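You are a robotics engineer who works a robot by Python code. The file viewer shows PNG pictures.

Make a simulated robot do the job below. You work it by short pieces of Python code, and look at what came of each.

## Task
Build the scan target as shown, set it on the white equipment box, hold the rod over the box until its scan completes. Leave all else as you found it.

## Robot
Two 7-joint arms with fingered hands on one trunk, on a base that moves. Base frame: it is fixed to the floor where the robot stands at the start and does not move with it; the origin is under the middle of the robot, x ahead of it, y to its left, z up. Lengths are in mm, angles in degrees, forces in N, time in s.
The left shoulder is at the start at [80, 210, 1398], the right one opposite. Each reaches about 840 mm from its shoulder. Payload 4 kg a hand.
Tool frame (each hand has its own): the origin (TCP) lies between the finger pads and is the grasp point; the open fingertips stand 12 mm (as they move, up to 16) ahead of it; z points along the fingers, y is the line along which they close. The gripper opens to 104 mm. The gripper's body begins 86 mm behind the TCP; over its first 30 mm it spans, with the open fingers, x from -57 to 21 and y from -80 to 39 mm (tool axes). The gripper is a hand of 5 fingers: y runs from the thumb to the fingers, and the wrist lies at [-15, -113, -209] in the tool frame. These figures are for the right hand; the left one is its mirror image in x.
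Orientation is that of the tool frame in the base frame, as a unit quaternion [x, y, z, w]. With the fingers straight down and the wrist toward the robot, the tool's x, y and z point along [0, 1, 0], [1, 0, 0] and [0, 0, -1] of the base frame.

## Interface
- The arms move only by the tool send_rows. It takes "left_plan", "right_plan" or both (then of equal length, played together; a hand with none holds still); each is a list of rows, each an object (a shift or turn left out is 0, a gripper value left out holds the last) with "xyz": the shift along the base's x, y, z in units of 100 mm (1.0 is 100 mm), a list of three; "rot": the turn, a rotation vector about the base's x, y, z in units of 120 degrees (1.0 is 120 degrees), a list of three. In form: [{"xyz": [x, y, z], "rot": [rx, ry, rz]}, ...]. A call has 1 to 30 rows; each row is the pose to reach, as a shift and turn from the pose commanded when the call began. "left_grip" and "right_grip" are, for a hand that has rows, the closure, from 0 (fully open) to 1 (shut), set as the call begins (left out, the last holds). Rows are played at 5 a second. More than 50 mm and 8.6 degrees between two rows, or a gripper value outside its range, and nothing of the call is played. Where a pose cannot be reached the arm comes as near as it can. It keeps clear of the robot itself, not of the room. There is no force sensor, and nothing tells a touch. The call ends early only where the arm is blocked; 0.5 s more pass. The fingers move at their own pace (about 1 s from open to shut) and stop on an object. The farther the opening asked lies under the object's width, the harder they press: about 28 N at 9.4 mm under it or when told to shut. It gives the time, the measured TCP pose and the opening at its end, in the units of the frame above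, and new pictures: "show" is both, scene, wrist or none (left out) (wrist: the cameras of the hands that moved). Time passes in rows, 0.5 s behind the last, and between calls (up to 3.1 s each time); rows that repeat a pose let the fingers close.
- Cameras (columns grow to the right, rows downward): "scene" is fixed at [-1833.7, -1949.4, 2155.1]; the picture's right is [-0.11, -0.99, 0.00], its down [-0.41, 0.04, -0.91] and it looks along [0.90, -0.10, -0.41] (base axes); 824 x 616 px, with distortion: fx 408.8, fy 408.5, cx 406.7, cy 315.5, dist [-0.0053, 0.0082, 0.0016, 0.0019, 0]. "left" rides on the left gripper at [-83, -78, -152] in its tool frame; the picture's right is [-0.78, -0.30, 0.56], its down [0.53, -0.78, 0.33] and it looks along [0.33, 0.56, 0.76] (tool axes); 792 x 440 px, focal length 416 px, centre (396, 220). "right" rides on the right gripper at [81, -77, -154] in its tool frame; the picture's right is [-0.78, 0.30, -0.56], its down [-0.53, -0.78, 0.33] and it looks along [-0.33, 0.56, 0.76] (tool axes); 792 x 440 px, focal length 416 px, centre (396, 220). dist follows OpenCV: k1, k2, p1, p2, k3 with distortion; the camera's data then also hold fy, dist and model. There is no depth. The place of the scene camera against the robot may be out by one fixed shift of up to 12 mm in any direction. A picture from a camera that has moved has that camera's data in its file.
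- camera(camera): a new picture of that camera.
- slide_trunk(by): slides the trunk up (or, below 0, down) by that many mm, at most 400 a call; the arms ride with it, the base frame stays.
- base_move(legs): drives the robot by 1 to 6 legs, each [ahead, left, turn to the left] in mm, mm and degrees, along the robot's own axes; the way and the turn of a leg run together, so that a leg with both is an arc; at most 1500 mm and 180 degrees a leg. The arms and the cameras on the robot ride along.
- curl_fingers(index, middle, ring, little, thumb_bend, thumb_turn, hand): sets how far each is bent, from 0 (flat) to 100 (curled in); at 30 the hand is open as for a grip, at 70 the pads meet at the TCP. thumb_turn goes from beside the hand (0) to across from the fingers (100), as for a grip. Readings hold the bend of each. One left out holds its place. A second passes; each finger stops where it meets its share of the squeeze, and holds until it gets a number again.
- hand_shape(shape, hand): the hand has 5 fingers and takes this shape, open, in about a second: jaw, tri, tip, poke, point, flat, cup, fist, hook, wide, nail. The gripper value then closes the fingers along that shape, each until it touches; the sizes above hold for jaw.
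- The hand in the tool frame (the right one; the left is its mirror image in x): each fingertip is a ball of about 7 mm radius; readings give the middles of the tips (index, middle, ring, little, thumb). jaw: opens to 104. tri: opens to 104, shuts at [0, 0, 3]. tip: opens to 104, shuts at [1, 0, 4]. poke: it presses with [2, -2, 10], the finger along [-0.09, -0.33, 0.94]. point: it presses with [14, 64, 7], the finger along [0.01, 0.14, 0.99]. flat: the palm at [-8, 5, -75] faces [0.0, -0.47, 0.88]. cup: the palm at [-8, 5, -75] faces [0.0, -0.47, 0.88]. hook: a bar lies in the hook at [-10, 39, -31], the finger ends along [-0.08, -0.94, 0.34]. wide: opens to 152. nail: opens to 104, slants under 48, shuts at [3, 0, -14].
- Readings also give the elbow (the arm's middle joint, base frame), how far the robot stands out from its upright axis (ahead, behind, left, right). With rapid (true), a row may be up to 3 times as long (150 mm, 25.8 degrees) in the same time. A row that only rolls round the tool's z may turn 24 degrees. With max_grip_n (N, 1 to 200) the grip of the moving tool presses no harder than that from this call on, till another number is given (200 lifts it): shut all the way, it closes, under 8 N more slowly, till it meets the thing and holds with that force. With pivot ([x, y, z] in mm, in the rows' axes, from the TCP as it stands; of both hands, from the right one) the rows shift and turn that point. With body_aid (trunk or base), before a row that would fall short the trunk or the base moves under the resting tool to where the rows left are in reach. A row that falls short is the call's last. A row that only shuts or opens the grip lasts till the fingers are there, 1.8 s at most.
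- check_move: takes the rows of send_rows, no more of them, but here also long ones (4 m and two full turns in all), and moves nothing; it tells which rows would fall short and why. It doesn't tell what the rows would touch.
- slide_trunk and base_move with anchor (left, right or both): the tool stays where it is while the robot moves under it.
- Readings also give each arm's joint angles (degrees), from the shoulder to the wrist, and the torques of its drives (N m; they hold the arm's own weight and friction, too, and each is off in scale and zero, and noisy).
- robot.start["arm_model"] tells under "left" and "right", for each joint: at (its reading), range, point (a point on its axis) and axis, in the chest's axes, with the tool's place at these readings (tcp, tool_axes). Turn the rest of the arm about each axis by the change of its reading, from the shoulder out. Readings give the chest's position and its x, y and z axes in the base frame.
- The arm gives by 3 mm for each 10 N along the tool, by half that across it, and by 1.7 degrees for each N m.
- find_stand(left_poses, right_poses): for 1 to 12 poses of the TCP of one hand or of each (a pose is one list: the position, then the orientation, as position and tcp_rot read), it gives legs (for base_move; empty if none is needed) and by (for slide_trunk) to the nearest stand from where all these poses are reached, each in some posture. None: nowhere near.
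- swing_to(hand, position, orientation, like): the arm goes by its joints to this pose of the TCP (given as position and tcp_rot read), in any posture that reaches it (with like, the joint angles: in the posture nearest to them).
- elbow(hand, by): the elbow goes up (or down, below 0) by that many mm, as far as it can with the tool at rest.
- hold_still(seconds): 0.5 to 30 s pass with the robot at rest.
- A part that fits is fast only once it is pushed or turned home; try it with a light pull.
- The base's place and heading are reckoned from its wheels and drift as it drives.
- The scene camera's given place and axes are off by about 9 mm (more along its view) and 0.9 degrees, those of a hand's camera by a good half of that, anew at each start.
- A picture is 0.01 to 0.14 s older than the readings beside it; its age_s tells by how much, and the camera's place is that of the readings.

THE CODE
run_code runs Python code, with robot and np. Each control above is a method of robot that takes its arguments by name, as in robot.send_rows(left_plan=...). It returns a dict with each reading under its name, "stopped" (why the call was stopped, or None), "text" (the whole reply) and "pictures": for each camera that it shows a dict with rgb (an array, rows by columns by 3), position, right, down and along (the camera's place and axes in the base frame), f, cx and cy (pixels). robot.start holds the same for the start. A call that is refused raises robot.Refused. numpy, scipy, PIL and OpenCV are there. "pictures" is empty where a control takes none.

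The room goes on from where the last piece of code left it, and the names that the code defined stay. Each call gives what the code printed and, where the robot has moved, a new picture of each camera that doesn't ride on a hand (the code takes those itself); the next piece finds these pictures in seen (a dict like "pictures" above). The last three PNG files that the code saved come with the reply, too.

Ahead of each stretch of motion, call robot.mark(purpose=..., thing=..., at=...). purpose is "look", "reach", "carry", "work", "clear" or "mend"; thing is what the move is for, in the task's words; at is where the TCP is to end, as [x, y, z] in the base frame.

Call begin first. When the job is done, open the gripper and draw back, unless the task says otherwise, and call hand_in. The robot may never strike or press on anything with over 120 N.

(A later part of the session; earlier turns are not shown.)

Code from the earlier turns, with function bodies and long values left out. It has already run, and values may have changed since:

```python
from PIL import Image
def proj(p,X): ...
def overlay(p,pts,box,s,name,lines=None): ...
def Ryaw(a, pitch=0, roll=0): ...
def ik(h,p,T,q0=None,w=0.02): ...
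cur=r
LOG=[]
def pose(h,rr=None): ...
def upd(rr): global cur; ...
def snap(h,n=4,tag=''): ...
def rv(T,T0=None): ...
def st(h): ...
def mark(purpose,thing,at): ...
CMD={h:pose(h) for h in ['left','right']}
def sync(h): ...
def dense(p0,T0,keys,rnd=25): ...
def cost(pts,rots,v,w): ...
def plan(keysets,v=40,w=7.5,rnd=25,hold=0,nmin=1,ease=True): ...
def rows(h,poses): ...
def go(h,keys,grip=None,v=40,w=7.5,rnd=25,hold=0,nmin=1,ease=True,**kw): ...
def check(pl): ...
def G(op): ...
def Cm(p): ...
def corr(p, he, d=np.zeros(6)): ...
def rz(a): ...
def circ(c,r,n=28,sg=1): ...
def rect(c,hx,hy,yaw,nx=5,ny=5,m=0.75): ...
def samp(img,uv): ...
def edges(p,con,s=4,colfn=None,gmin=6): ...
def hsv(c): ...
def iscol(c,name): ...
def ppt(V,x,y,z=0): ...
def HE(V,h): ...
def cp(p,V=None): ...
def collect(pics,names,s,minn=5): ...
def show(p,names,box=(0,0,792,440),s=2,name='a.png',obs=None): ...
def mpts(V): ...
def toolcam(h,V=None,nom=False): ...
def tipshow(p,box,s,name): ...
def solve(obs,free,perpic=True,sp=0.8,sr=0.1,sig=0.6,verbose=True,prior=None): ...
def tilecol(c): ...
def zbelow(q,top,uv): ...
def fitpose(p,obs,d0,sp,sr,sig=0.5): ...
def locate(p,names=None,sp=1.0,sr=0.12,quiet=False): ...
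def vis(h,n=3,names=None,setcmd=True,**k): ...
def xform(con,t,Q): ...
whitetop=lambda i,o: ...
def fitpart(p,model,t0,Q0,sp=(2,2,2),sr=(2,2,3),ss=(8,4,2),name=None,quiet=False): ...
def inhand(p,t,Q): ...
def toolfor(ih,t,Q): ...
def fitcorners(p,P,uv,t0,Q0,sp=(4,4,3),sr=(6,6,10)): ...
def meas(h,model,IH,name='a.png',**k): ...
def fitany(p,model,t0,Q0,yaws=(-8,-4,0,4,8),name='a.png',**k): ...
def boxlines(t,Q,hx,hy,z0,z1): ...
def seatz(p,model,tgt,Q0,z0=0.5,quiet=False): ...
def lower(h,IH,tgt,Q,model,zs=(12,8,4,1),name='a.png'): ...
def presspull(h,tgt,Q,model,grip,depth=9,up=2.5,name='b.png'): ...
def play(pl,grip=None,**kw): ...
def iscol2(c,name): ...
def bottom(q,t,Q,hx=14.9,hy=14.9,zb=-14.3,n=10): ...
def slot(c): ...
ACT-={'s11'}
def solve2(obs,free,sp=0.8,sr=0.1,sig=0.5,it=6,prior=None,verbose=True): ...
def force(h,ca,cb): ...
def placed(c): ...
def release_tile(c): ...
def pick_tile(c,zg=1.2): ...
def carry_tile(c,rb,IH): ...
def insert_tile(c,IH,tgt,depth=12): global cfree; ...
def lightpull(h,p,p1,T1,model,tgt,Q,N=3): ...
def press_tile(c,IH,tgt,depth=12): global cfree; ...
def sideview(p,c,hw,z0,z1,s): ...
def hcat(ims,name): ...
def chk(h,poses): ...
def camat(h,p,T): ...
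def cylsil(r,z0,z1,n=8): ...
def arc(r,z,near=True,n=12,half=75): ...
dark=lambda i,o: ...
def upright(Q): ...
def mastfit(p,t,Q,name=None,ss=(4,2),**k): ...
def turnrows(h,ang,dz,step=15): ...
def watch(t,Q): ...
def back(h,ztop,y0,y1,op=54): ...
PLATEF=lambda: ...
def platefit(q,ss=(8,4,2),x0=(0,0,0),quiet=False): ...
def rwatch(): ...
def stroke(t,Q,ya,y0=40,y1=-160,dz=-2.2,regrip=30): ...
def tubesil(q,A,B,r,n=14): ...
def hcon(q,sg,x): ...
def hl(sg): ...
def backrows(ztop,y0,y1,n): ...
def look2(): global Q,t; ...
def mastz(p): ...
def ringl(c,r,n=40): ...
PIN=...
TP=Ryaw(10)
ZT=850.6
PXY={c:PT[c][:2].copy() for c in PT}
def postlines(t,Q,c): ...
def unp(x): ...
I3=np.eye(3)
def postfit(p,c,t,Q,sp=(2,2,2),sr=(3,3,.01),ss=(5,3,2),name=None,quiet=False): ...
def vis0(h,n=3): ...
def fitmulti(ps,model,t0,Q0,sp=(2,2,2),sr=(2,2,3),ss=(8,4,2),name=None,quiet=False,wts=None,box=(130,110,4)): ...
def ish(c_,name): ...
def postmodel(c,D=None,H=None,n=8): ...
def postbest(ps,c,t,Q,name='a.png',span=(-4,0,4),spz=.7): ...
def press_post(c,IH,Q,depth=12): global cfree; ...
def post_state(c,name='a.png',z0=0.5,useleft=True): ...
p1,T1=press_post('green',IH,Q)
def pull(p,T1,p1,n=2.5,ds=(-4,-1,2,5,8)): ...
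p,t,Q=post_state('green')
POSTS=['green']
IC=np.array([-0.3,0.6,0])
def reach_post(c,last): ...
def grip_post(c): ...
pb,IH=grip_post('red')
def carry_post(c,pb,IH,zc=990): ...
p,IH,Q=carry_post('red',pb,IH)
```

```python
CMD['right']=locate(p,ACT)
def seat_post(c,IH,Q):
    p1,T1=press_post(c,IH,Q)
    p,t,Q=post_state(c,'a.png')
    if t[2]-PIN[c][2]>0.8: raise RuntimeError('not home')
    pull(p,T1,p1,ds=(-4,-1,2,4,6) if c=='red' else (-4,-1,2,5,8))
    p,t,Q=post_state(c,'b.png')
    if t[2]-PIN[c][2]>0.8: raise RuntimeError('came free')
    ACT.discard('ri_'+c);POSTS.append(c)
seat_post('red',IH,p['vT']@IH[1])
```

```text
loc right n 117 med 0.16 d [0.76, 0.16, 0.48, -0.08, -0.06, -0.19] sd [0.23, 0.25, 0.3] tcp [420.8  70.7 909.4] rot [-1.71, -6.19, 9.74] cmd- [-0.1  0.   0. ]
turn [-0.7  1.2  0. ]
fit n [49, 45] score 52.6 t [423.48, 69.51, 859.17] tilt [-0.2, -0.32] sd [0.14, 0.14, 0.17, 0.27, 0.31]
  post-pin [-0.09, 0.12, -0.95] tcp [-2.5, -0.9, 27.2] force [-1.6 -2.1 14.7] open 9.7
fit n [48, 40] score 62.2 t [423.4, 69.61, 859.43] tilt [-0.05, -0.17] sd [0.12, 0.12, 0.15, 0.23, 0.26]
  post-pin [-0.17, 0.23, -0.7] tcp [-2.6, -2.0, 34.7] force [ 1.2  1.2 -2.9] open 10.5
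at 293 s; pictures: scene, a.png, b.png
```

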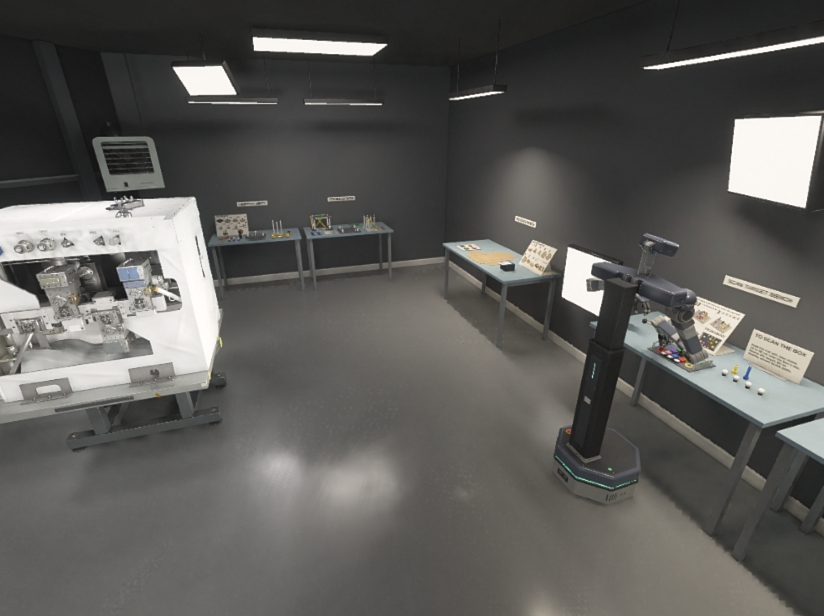

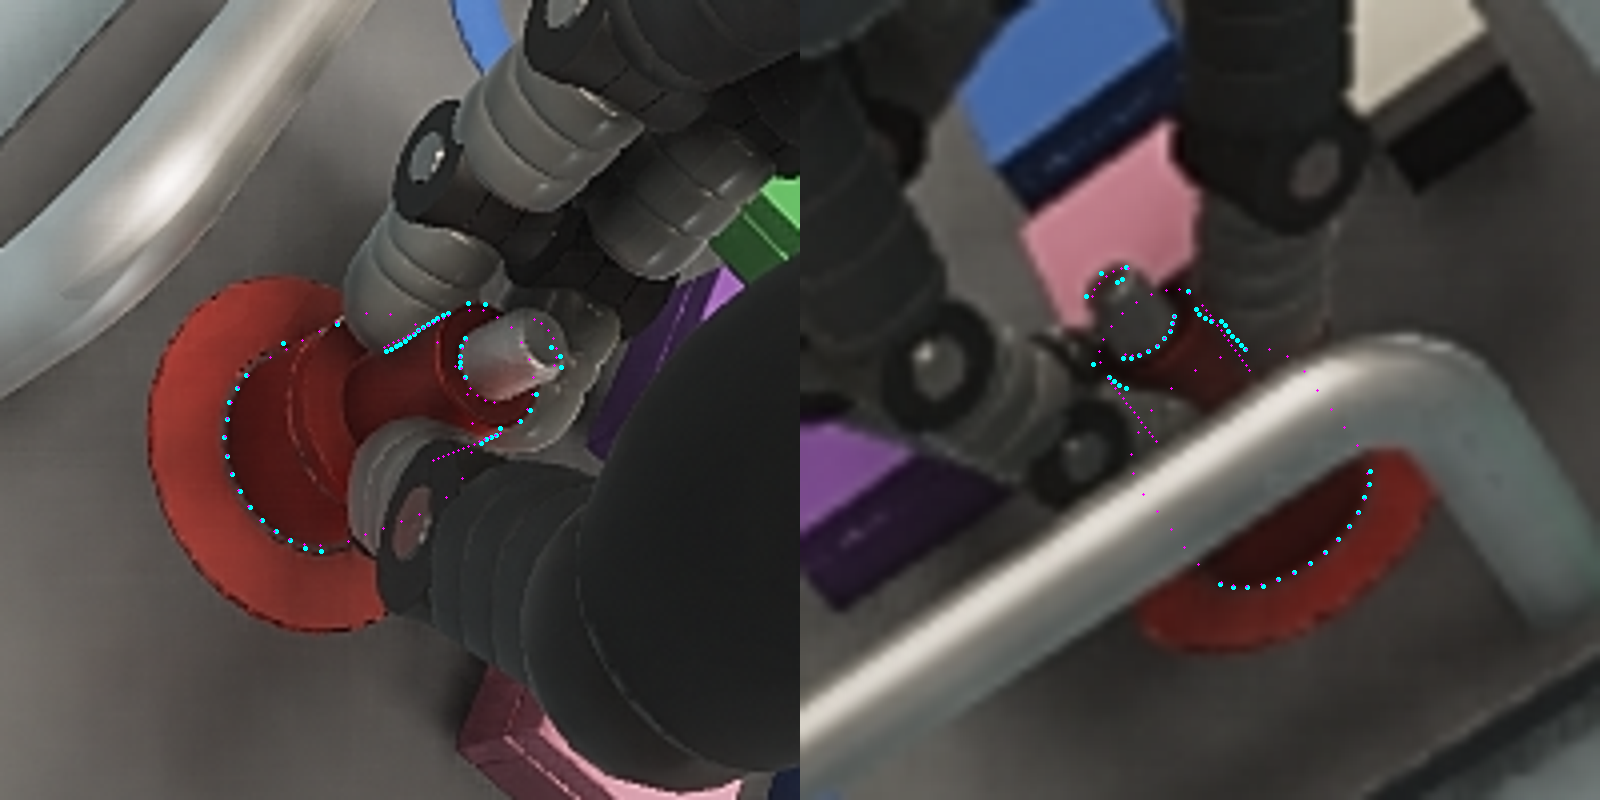

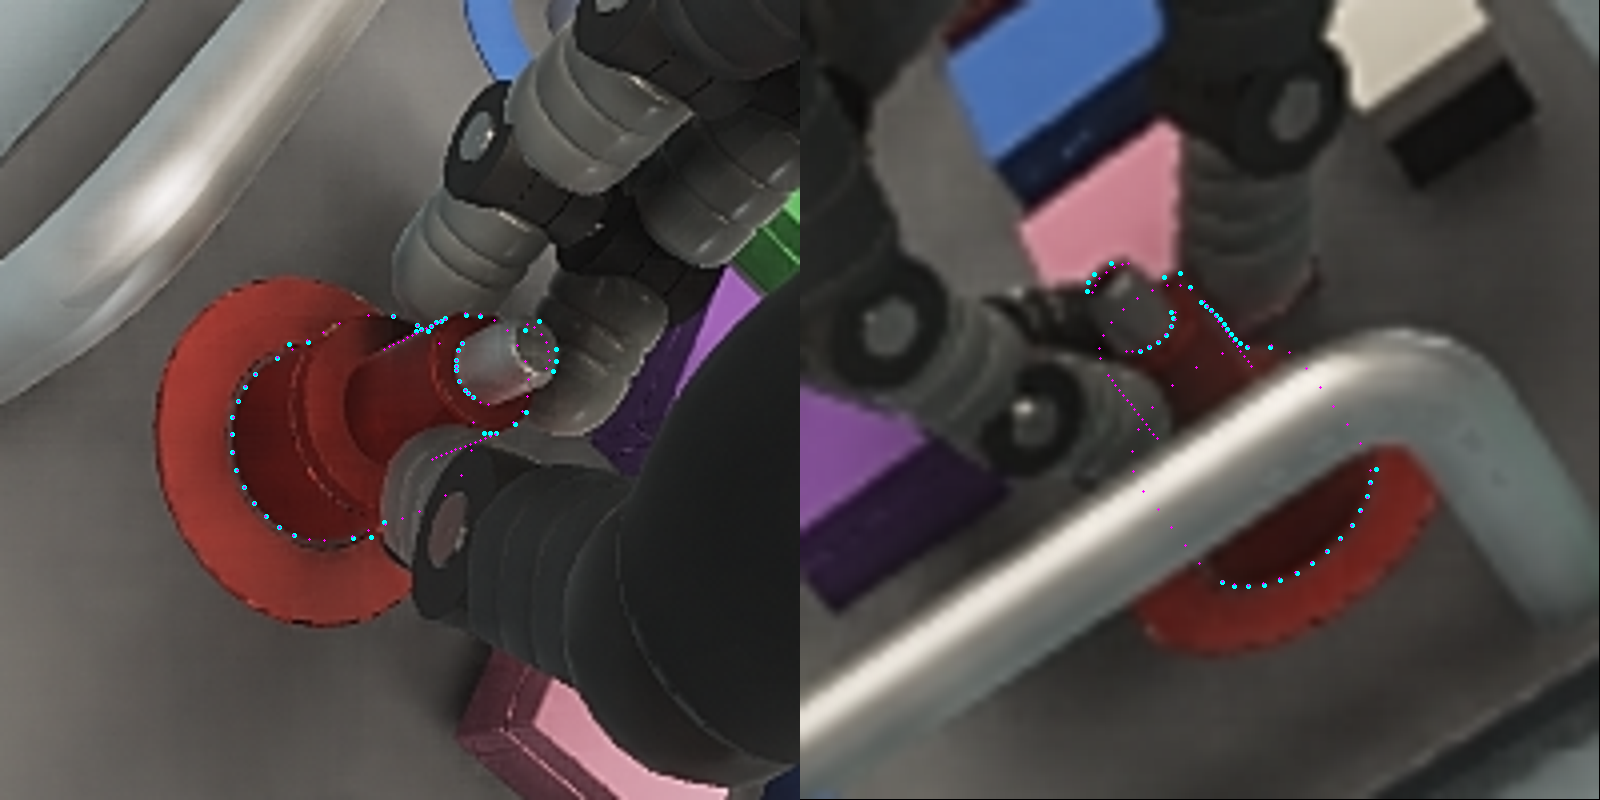

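```python
def carry_post(c,pb,IH,zc=990):
    CMD['right']=(pb['vt'],pb['vT']);p0,T0=CMD['right']
    p1,T1=toolfor(IH,PIN[c]+[0,0,21],upright(TP@IH[1]))
    mark('carry',c+' post',p1)
    go('right',[(np.r_[p0[:2],zc],T0),(np.r_[p1[:2],zc],T1),(p1,T1)],v=42,rnd=30)
    ex={'ri_'+c}
    p=vis('right',names=ACT-ex);l=vis('left',setcmd=False,quiet=True,names=ACT-ex)
    t,Q=postbest([p,l],c,p['vt']+p['vT']@IH[0],p['vT']@IH[1],span=(-3,0,3));IH=inhand(p,t,Q);print('in hand',IH[0],'err',t-PIN[c],cur['right_opening'])
    return p,IH,Q
reach_post('blue','red');pb,IH=grip_post('blue');p,IH,Q=carry_post('blue',pb,IH)
```

```text
[(50, [0.1, -0.1])]
fit n [66] score 50.4 t [598.23, -327.47, 850.81] tilt [0.09, -0.12] sd [0.24, 0.16, 0.51, 0.13, 0.19]
fit n [66] score 50.4 t [598.17, -327.44, 850.96] tilt [0.03, -0.07] sd [0.19, 0.13, 0.37, 0.09, 0.13]
off [2.2 1.8 0.9]
[(38, [2.4, 0.9]), (38, [2.4, 0.9]), (38, [2.4, 0.9]), (32, [0.7, 1.8]), (31, [0.1, 2.2])]
fit n [53] score 38.2 t [599.03, -328.31, 850.76] tilt [2.48, 0.9] sd [0.23, 0.17, 0.54, 0.15, 0.26]
picked [ 0.1 -0.6 29.4] 7.2
loc right n 80 med 0.15 d [-1.36, -0.66, 0.88, -0.08, 0.02, -0.14] sd [0.35, 0.28, 0.36] tcp [512.3  68.3 911.9] rot [0.6, -2.6, 10.17] cmd- [ 0.7 -1.4 -1.4]
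[(51, [-0.7, 1.6]), (43, [0.5, 0.9]), (43, [0.4, 1.0]), (43, [0.5, 0.9]), (43, [0.3, 1.2])]
fit n [36, 44] score 51.0 t [513.83, 67.51, 880.74] tilt [-0.56, 1.49] sd [0.13, 0.11, 0.18, 0.15, 0.19]
in hand [-1.2 -0.  31.2] err [ 0.2  0.2 20.6] 6.9
at 303 s; pictures: scene, b.png, a.png
```

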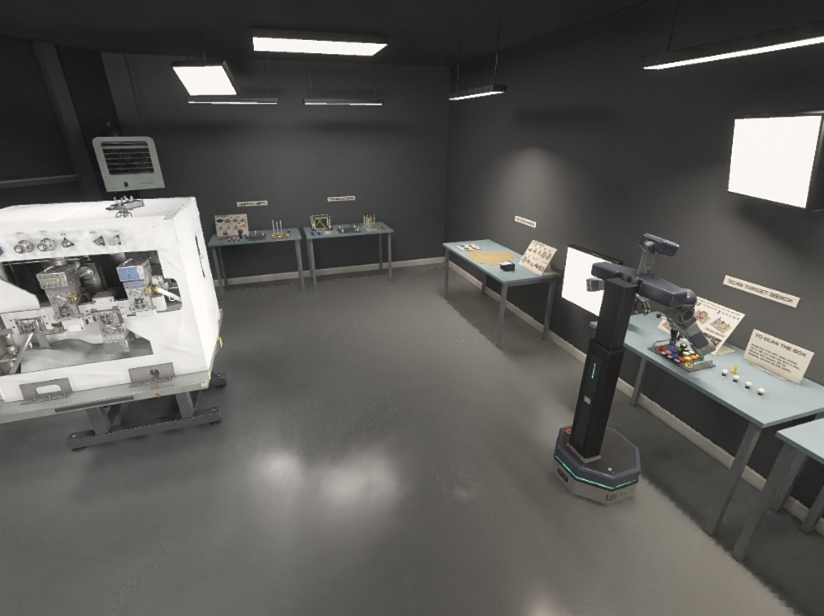

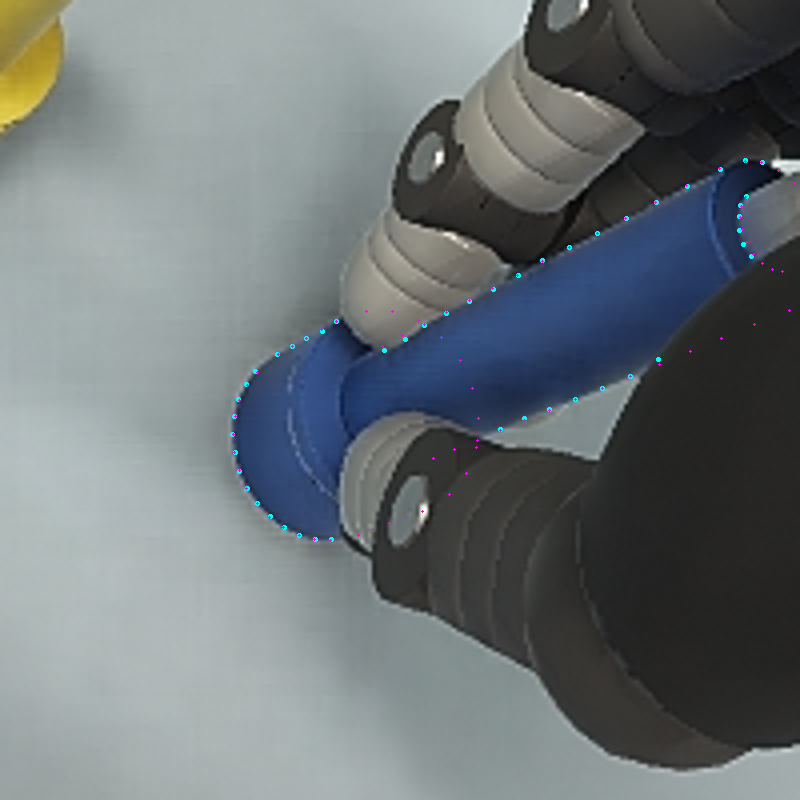

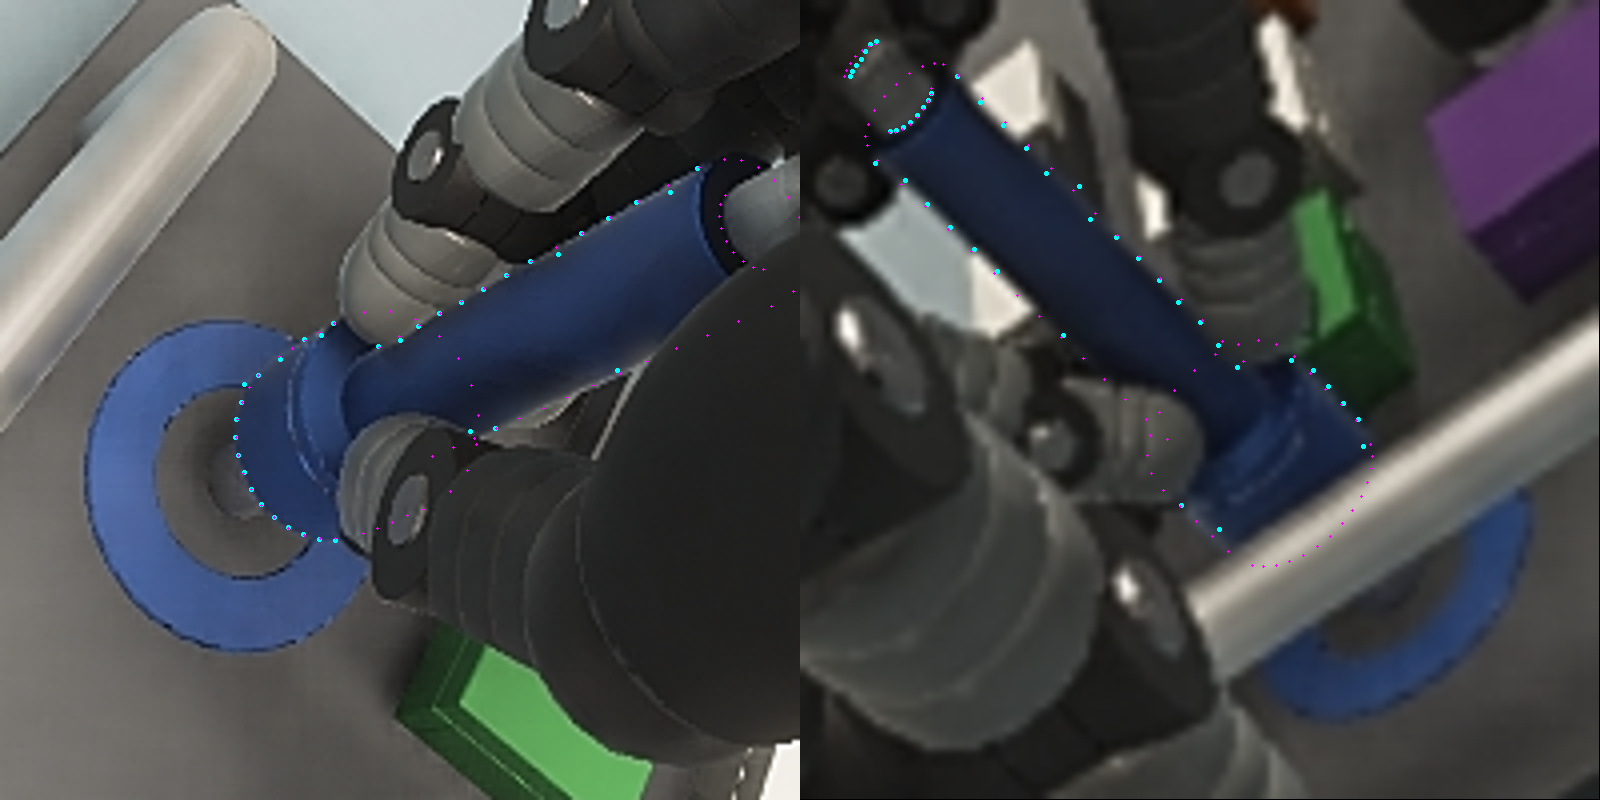

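```python
seat_post('blue',IH,Q)
```

```text
turn [ 1.5  0.6 -0. ]
fit n [40, 49] score 56.5 t [513.72, 67.15, 859.22] tilt [0.31, -0.15] sd [0.12, 0.11, 0.17, 0.15, 0.2]
  post-pin [0.04, -0.22, -0.91] tcp [0.2, -0.2, 26.4] force [-1.6  0.5 13.3] open 6.9
fit n [41, 46] score 59.4 t [513.51, 67.31, 859.45] tilt [0.02, 0.08] sd [0.12, 0.11, 0.17, 0.11, 0.13]
  post-pin [-0.17, -0.05, -0.67] tcp [-0.1, -1.0, 34.7] force [ 1.6  1.3 -1.8] open 6.3
at 307 s; pictures: scene, a.png, b.png
```

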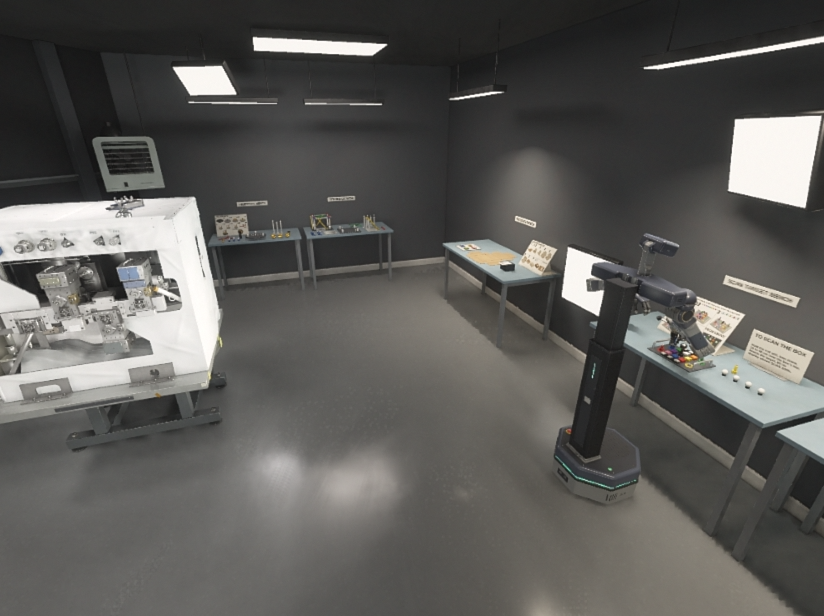

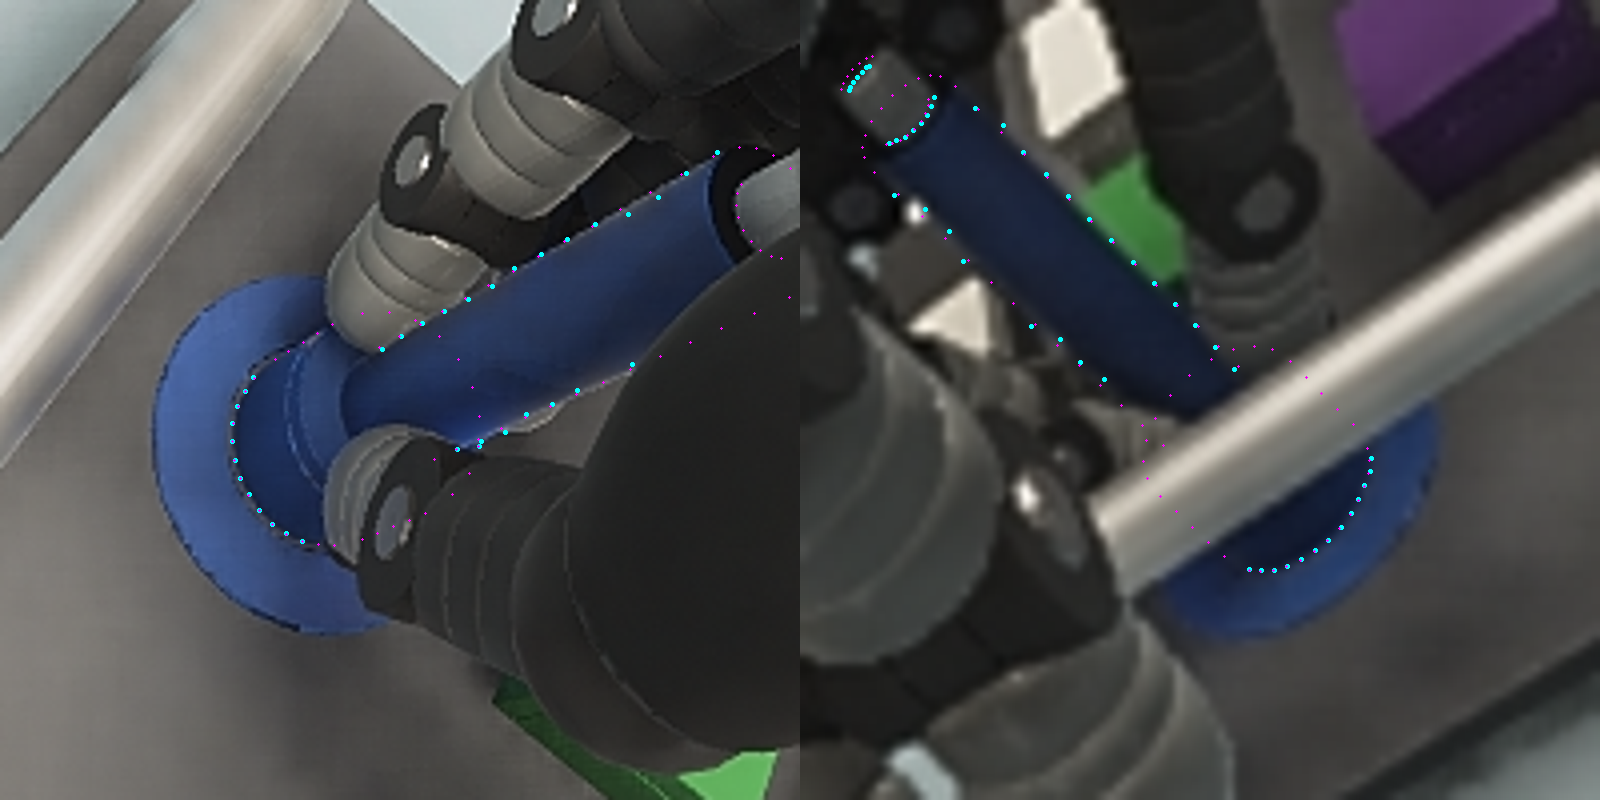

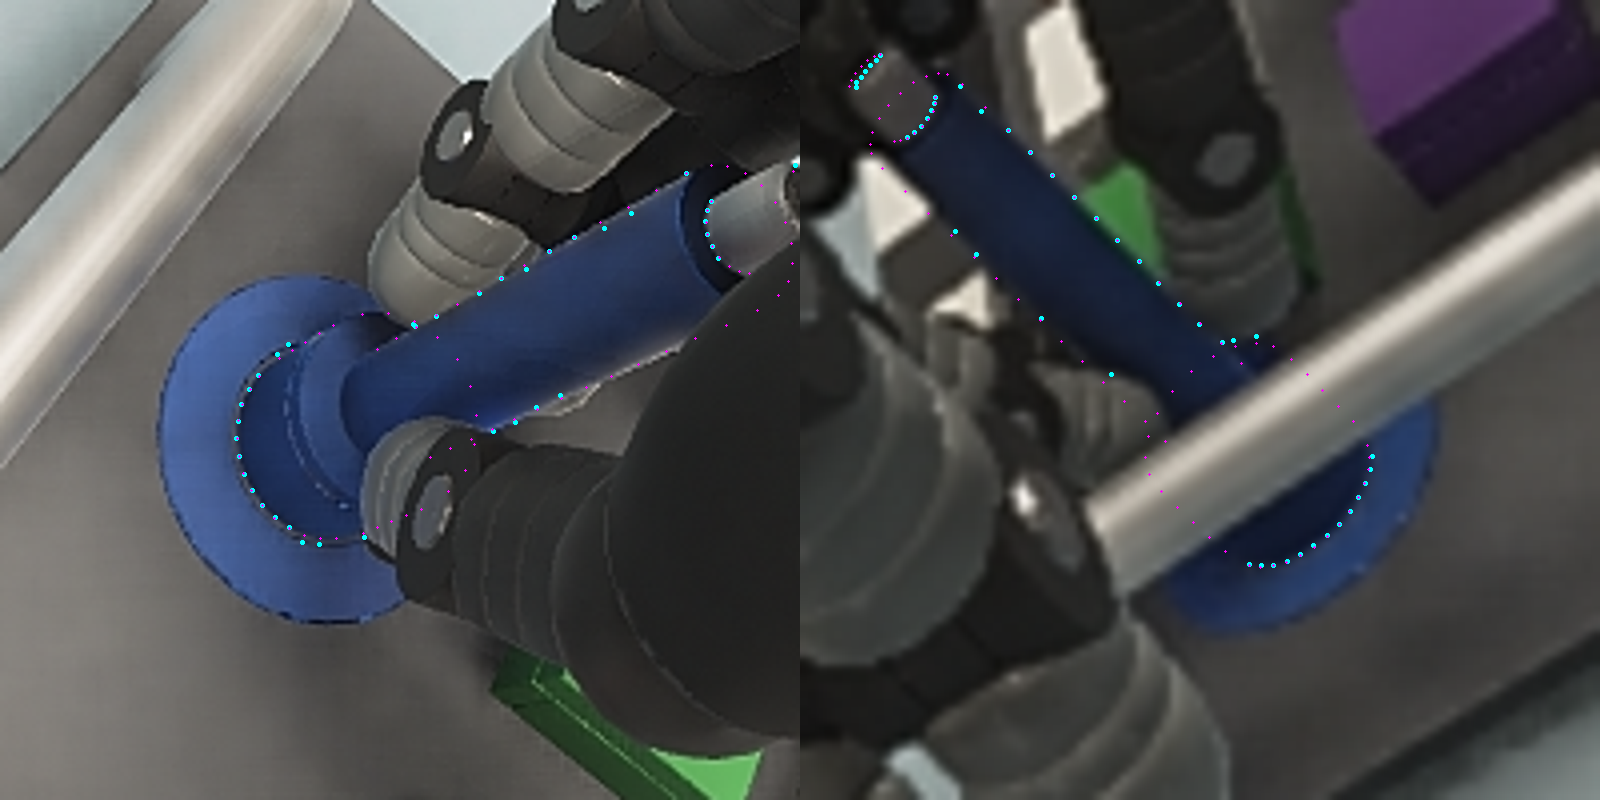

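```python
def reach_post(c,last,z0=995,z1=975):
    p0,T0=CMD['right'];g=np.r_[PXY[c],ZT+30.5]-TP@IC
    mark('clear',last+' post',np.r_[p0[:2],z0])
    play({'right':[(p0+[0,0,-1],T0)]},{'right':G(32)},max_grip_n=200)
    mark('reach',c+' post',g)
    go('right',[(np.r_[p0[:2],z0],T0),(np.r_[g[:2],z1],TP),(g,TP)],v=42,rnd=24)
reach_post('yellow','blue',995,965);pb,IH=grip_post('yellow');p,IH,Q=carry_post('yellow',pb,IH,zc=968)
```

```text
[(47, [0.6, -0.3])]
fit n [61] score 46.7 t [600.59, -264.09, 850.77] tilt [0.53, -0.26] sd [0.24, 0.17, 0.55, 0.19, 0.28]
fit n [61] score 45.9 t [600.44, -263.97, 851.29] tilt [0.16, -0.06] sd [0.2, 0.14, 0.39, 0.13, 0.15]
off [3.  0.5 0.4]
[(36, [4.5, 0.2]), (36, [4.5, 0.2]), (32, [0.2, 2.2]), (31, [-0.7, 3.1]), (30, [-0.6, 3.1])]
fit n [53] score 36.6 t [600.97, -264.5, 850.91] tilt [4.65, 0.17] sd [0.26, 0.17, 0.59, 0.25, 0.33]
picked [-0.8  0.1 30.7] 6.7
loc right n 293 med 0.15 d [-0.55, 0.32, 0.32, 0.01, 0.03, -0.1] sd [0.12, 0.17, 0.16] tcp [ 415.9 -124.4  913.1] rot [-0.39, -4.83, 9.94] cmd- [ 0.4 -1.7 -1.4]
[(75, [-0.5, -0.7]), (75, [-0.4, -0.8]), (75, [-0.4, -0.8]), (75, [-0.4, -0.7]), (75, [-0.4, -0.8])]
fit n [51, 71] score 74.5 t [418.47, -124.49, 882.34] tilt [-0.4, -0.77] sd [0.14, 0.11, 0.14, 0.18, 0.22]
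in hand [-0.1 -0.1 30.9] err [-0.7  2.3 22.2] 6.9
at 315 s; pictures: scene, b.png, a.png
```

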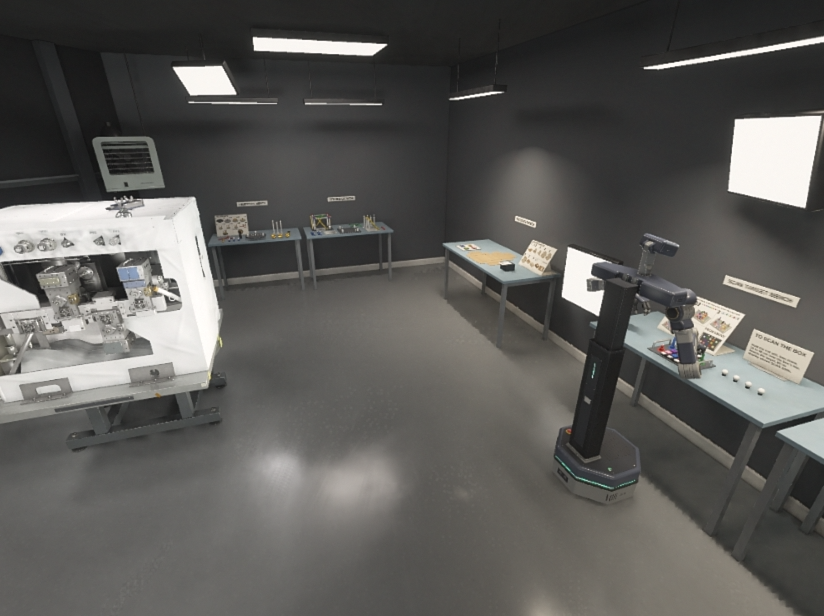

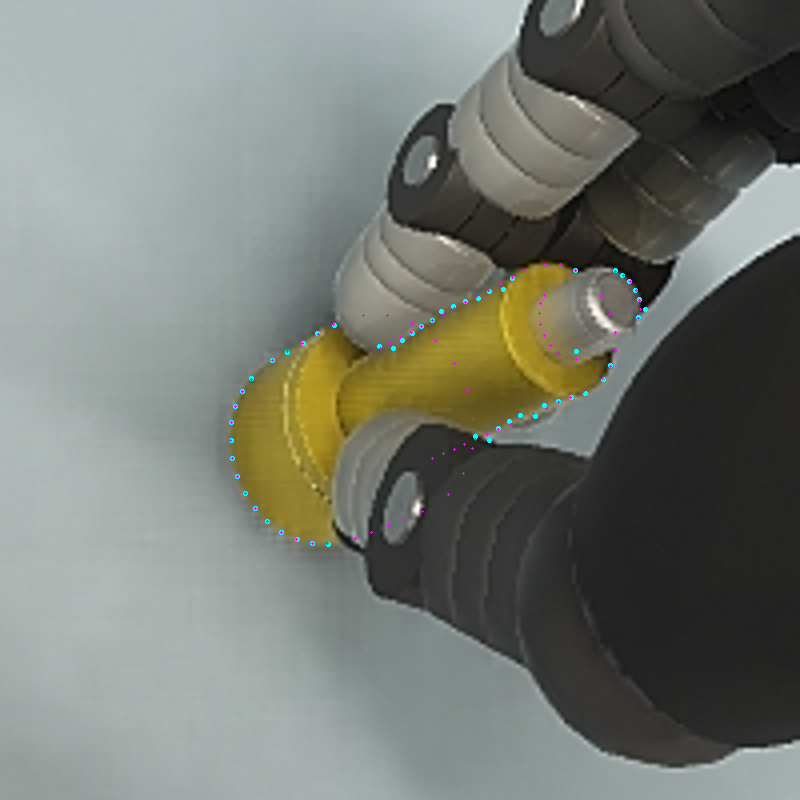

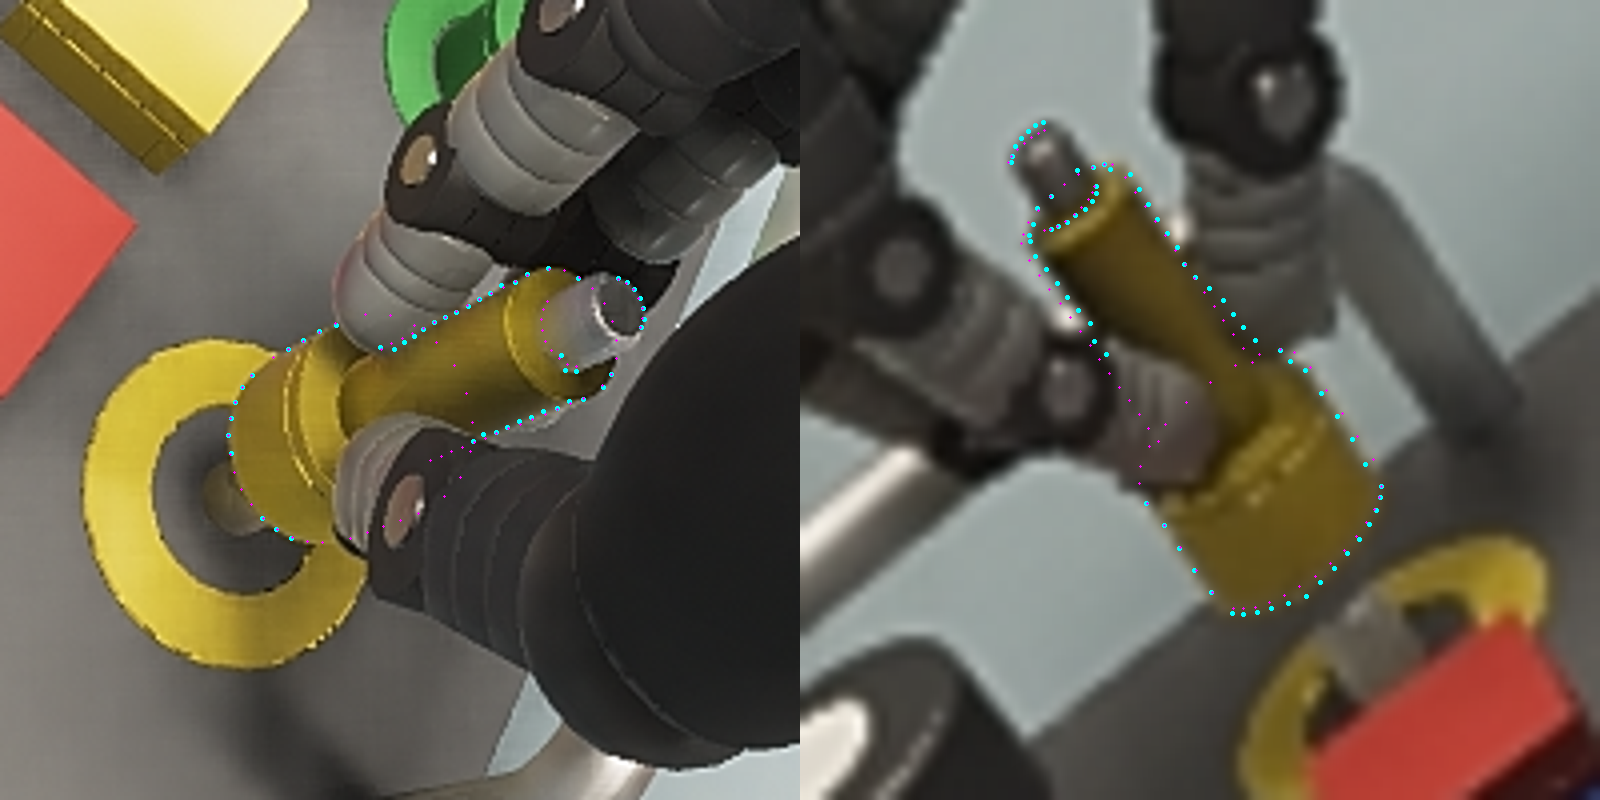

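```python
seat_post('yellow',IH,Q)
BXY=[np.array(v) for v in [(521.7,-261.),(520,-326.),(518.6,-391.6),(517,-457.)]]
for i,p_ in enumerate(LOG):
    q=cp(p_);o=[]
    for k,b in enumerate(BXY):
        X=np.r_[b,871];u,v=proj(q,X);d=X-q['position']
        if 25<u<770 and 25<v<415 and d@q['along']>0 and np.linalg.norm(d)<330 and not (u>430 and v>230) and not (u>480 and v>120): o.append((k,int(u),int(v),int(np.linalg.norm(d)),int(np.degrees(np.arcsin(-d[2]/np.linalg.norm(d))))))
    if o: print(i,o)
```

```text
turn [-0.8  0.4  0. ]
fit n [58, 58] score 58.9 t [418.42, -126.4, 858.96] tilt [1.16, -0.61] sd [0.14, 0.15, 0.17, 0.21, 0.22]
  post-pin [-0.75, 0.37, -1.17] tcp [-2.0, 0.6, 27.5] force [-3.6 -3.2 21.6] open 8.1
fit n [51, 61] score 48.2 t [418.85, -126.16, 859.75] tilt [1.03, -1.19] sd [0.2, 0.17, 0.18, 0.25, 0.3]
  post-pin [-0.32, 0.61, -0.37] tcp [-2.0, 0.2, 33.6] force [-0.9 -0.7 -1.8] open 7.8
141 [(2, 97, 375, 223, 86)]
143 [(2, 111, 352, 160, 84)]
144 [(2, 120, 355, 160, 84)]
151 [(1, 104, 351, 159, 84)]
152 [(1, 112, 346, 159, 84)]
159 [(0, 109, 343, 161, 83)]
160 [(0, 104, 354, 159, 84)]
at 319 s; pictures: scene, a.png, b.png
```

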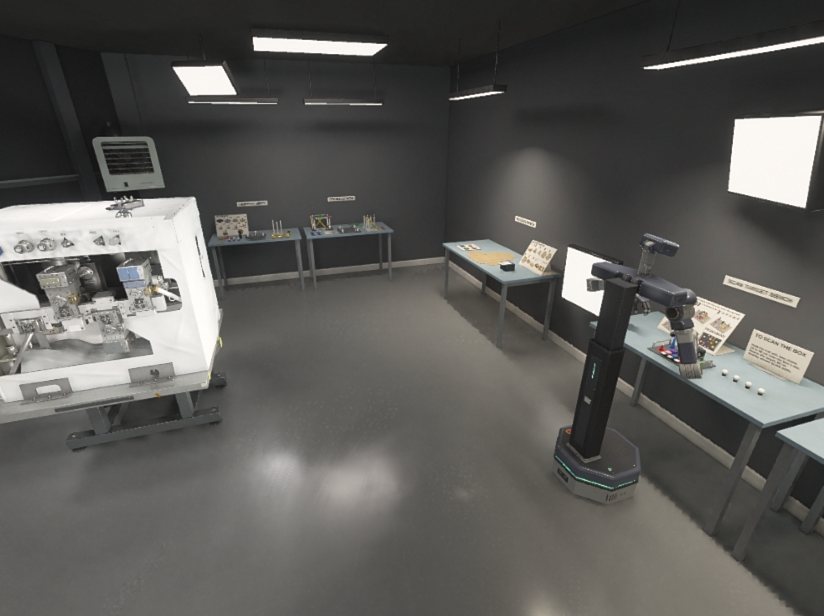

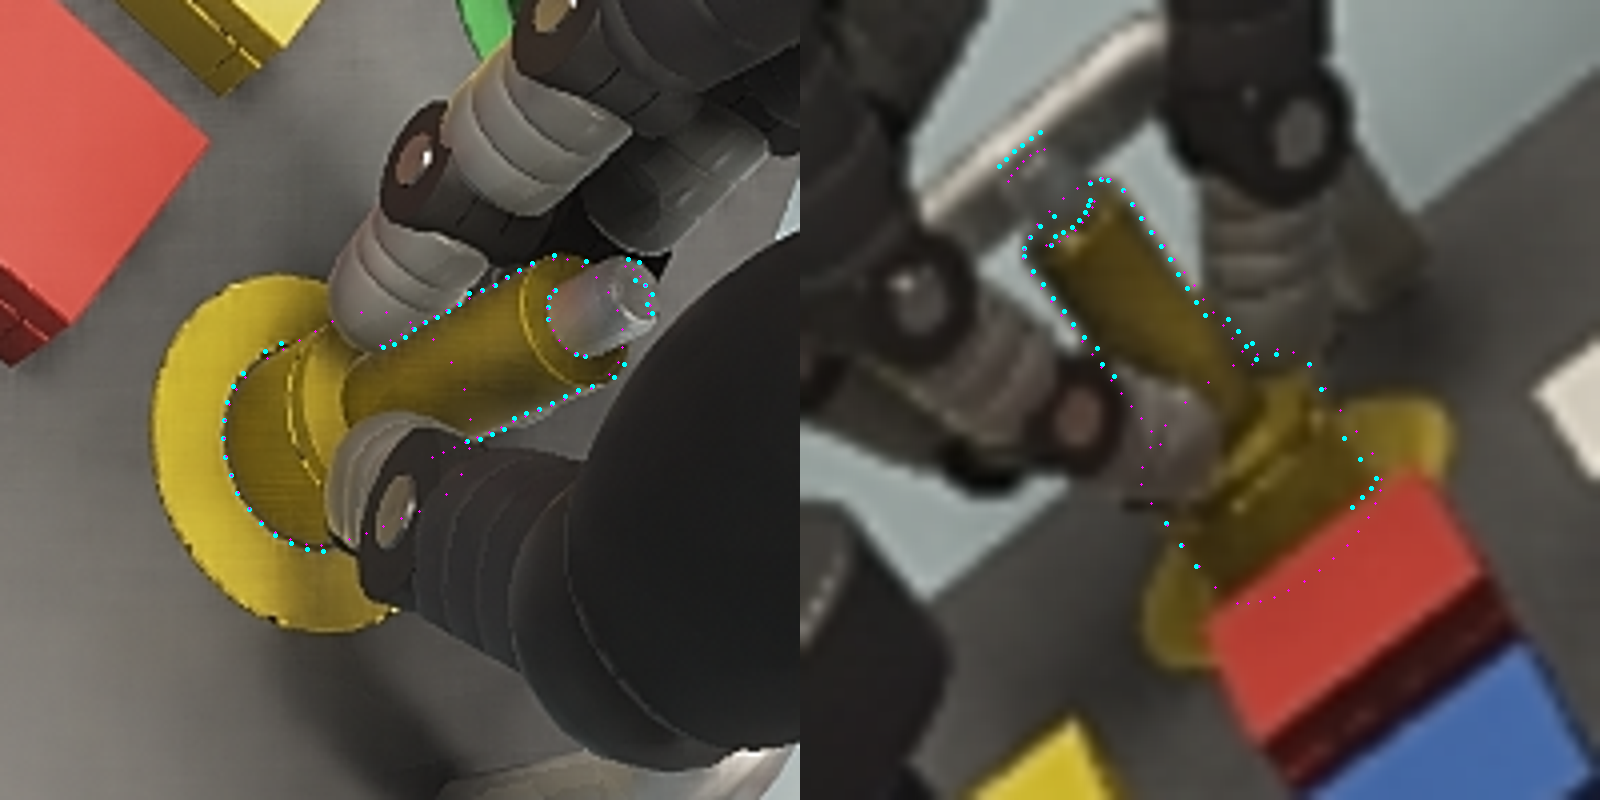

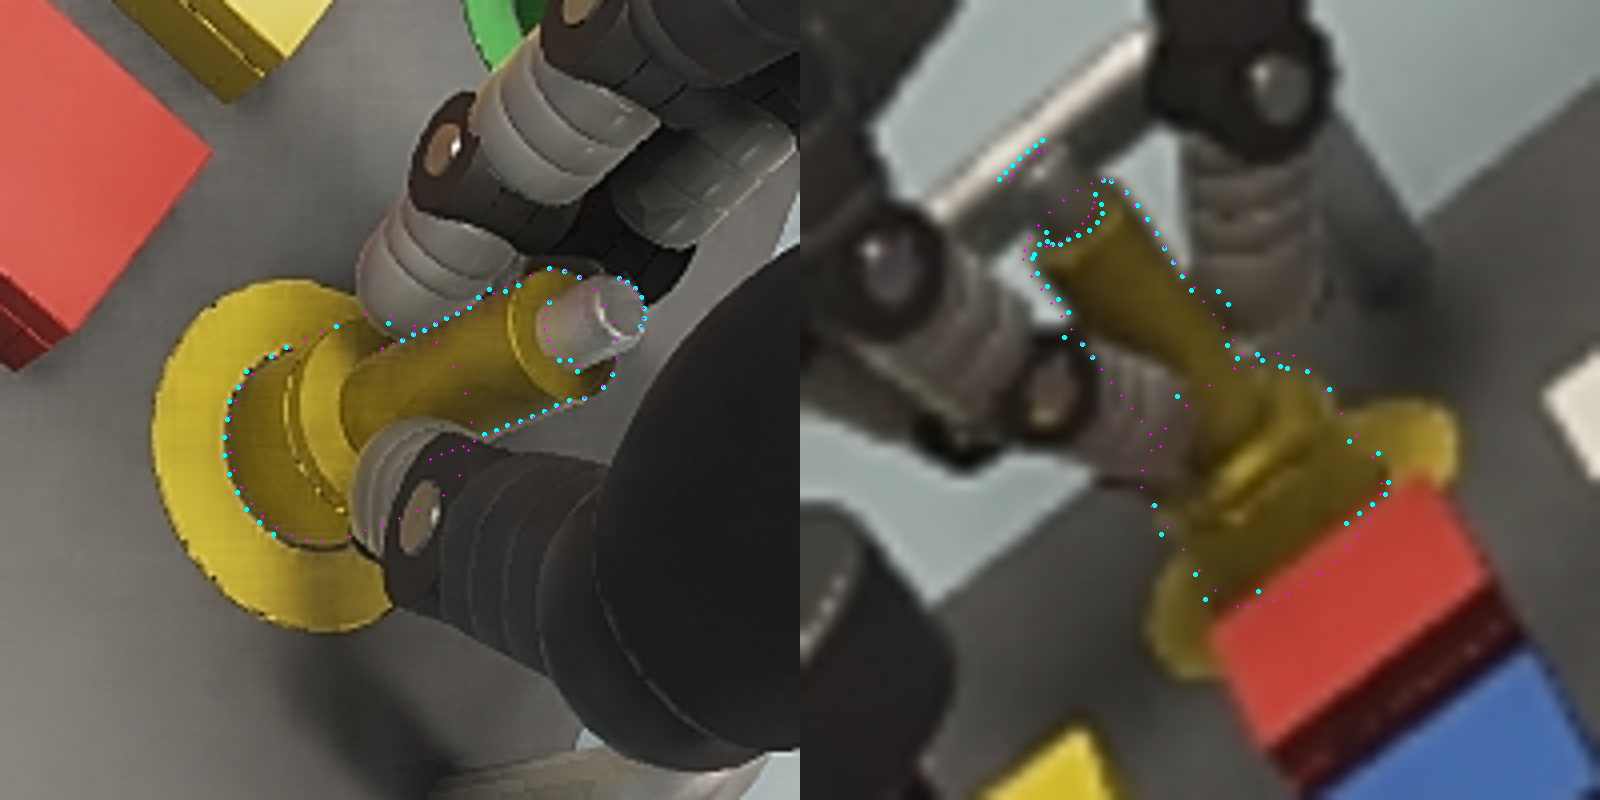

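```python
def sphsil(r,zc,n=32):
    def f(q,t,Q):
        c=np.array([0,0,zc]);v=Q.T@(q['position']-t)-c;d=np.linalg.norm(v);v=v/d
        a=np.cross(v,[0,0,1.]);a/=np.linalg.norm(a);b=np.cross(v,a);th=np.arange(n)*2*np.pi/n
        e=np.cos(th)[:,None]*a+np.sin(th)[:,None]*b;tn=-np.sin(th)[:,None]*a+np.cos(th)[:,None]*b
        return c+v*r*r/d+e*r*np.sqrt(1-(r/d)**2),tn,e
    return f
BD=dict(R=15.,hc=24.,rc=9.5)
def bwhite(a):
    h,s,v=hsv(a);return s<0.2 and v>0.3 and a[0]>=a[2]+2
def ballmodel(D=None):
    D=D or BD
    dk_=lambda a,b:a.max()<75 and b.max()>a.max()+14
    return [(sphsil(D['R'],D['hc']),lambda a,b:bwhite(a) and (not bwhite(b) or b.max()<a.max()-25)),(arc(D['rc']-0.2,0.2,True,16,75),dk_),(cylsil(D['rc'],1.5,7,4),dk_)]
def balllines(q,t,Q):
    P=sphsil(BD['R'],BD['hc'])(q,t,Q)[0];return [np.r_[P,P[:1]]@Q.T+t,ringl([0,0,0],BD['rc'])@Q.T+t]
ims=[]
for i,k in [(143,2),(29,3),(89,0),(89,1),(142,0),(64,0),(145,0),(151,1)]:
    q=cp(LOG[i]);t=np.r_[BXY[k],ZT];u,v=proj(q,t+[0,0,18]);s=416*30/np.linalg.norm(t-q['position']);bx=(int(u-s),int(v-s),int(u-s)+int(2*s),int(v-s)+int(2*s))
    ims.append(overlay(q,[],bx,400/(bx[2]-bx[0]),'a.png',balllines(q,t,I3)))
W_=Image.new('RGB',(1600,800))
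for k,im in enumerate(ims): W_.paste(im,((k%4)*400,(k//4)*400))
W_.save('a.png');print([(i,LOG[i]['h']) for i in range(138,150)])
```

```text
[(138, 'left'), (139, 'right'), (140, 'left'), (141, 'right'), (142, 'left'), (143, 'right'), (144, 'right'), (145, 'right'), (146, 'left'), (147, 'right'), (148, 'left'), (149, 'right')]
at 319 s; pictures: a.png
```

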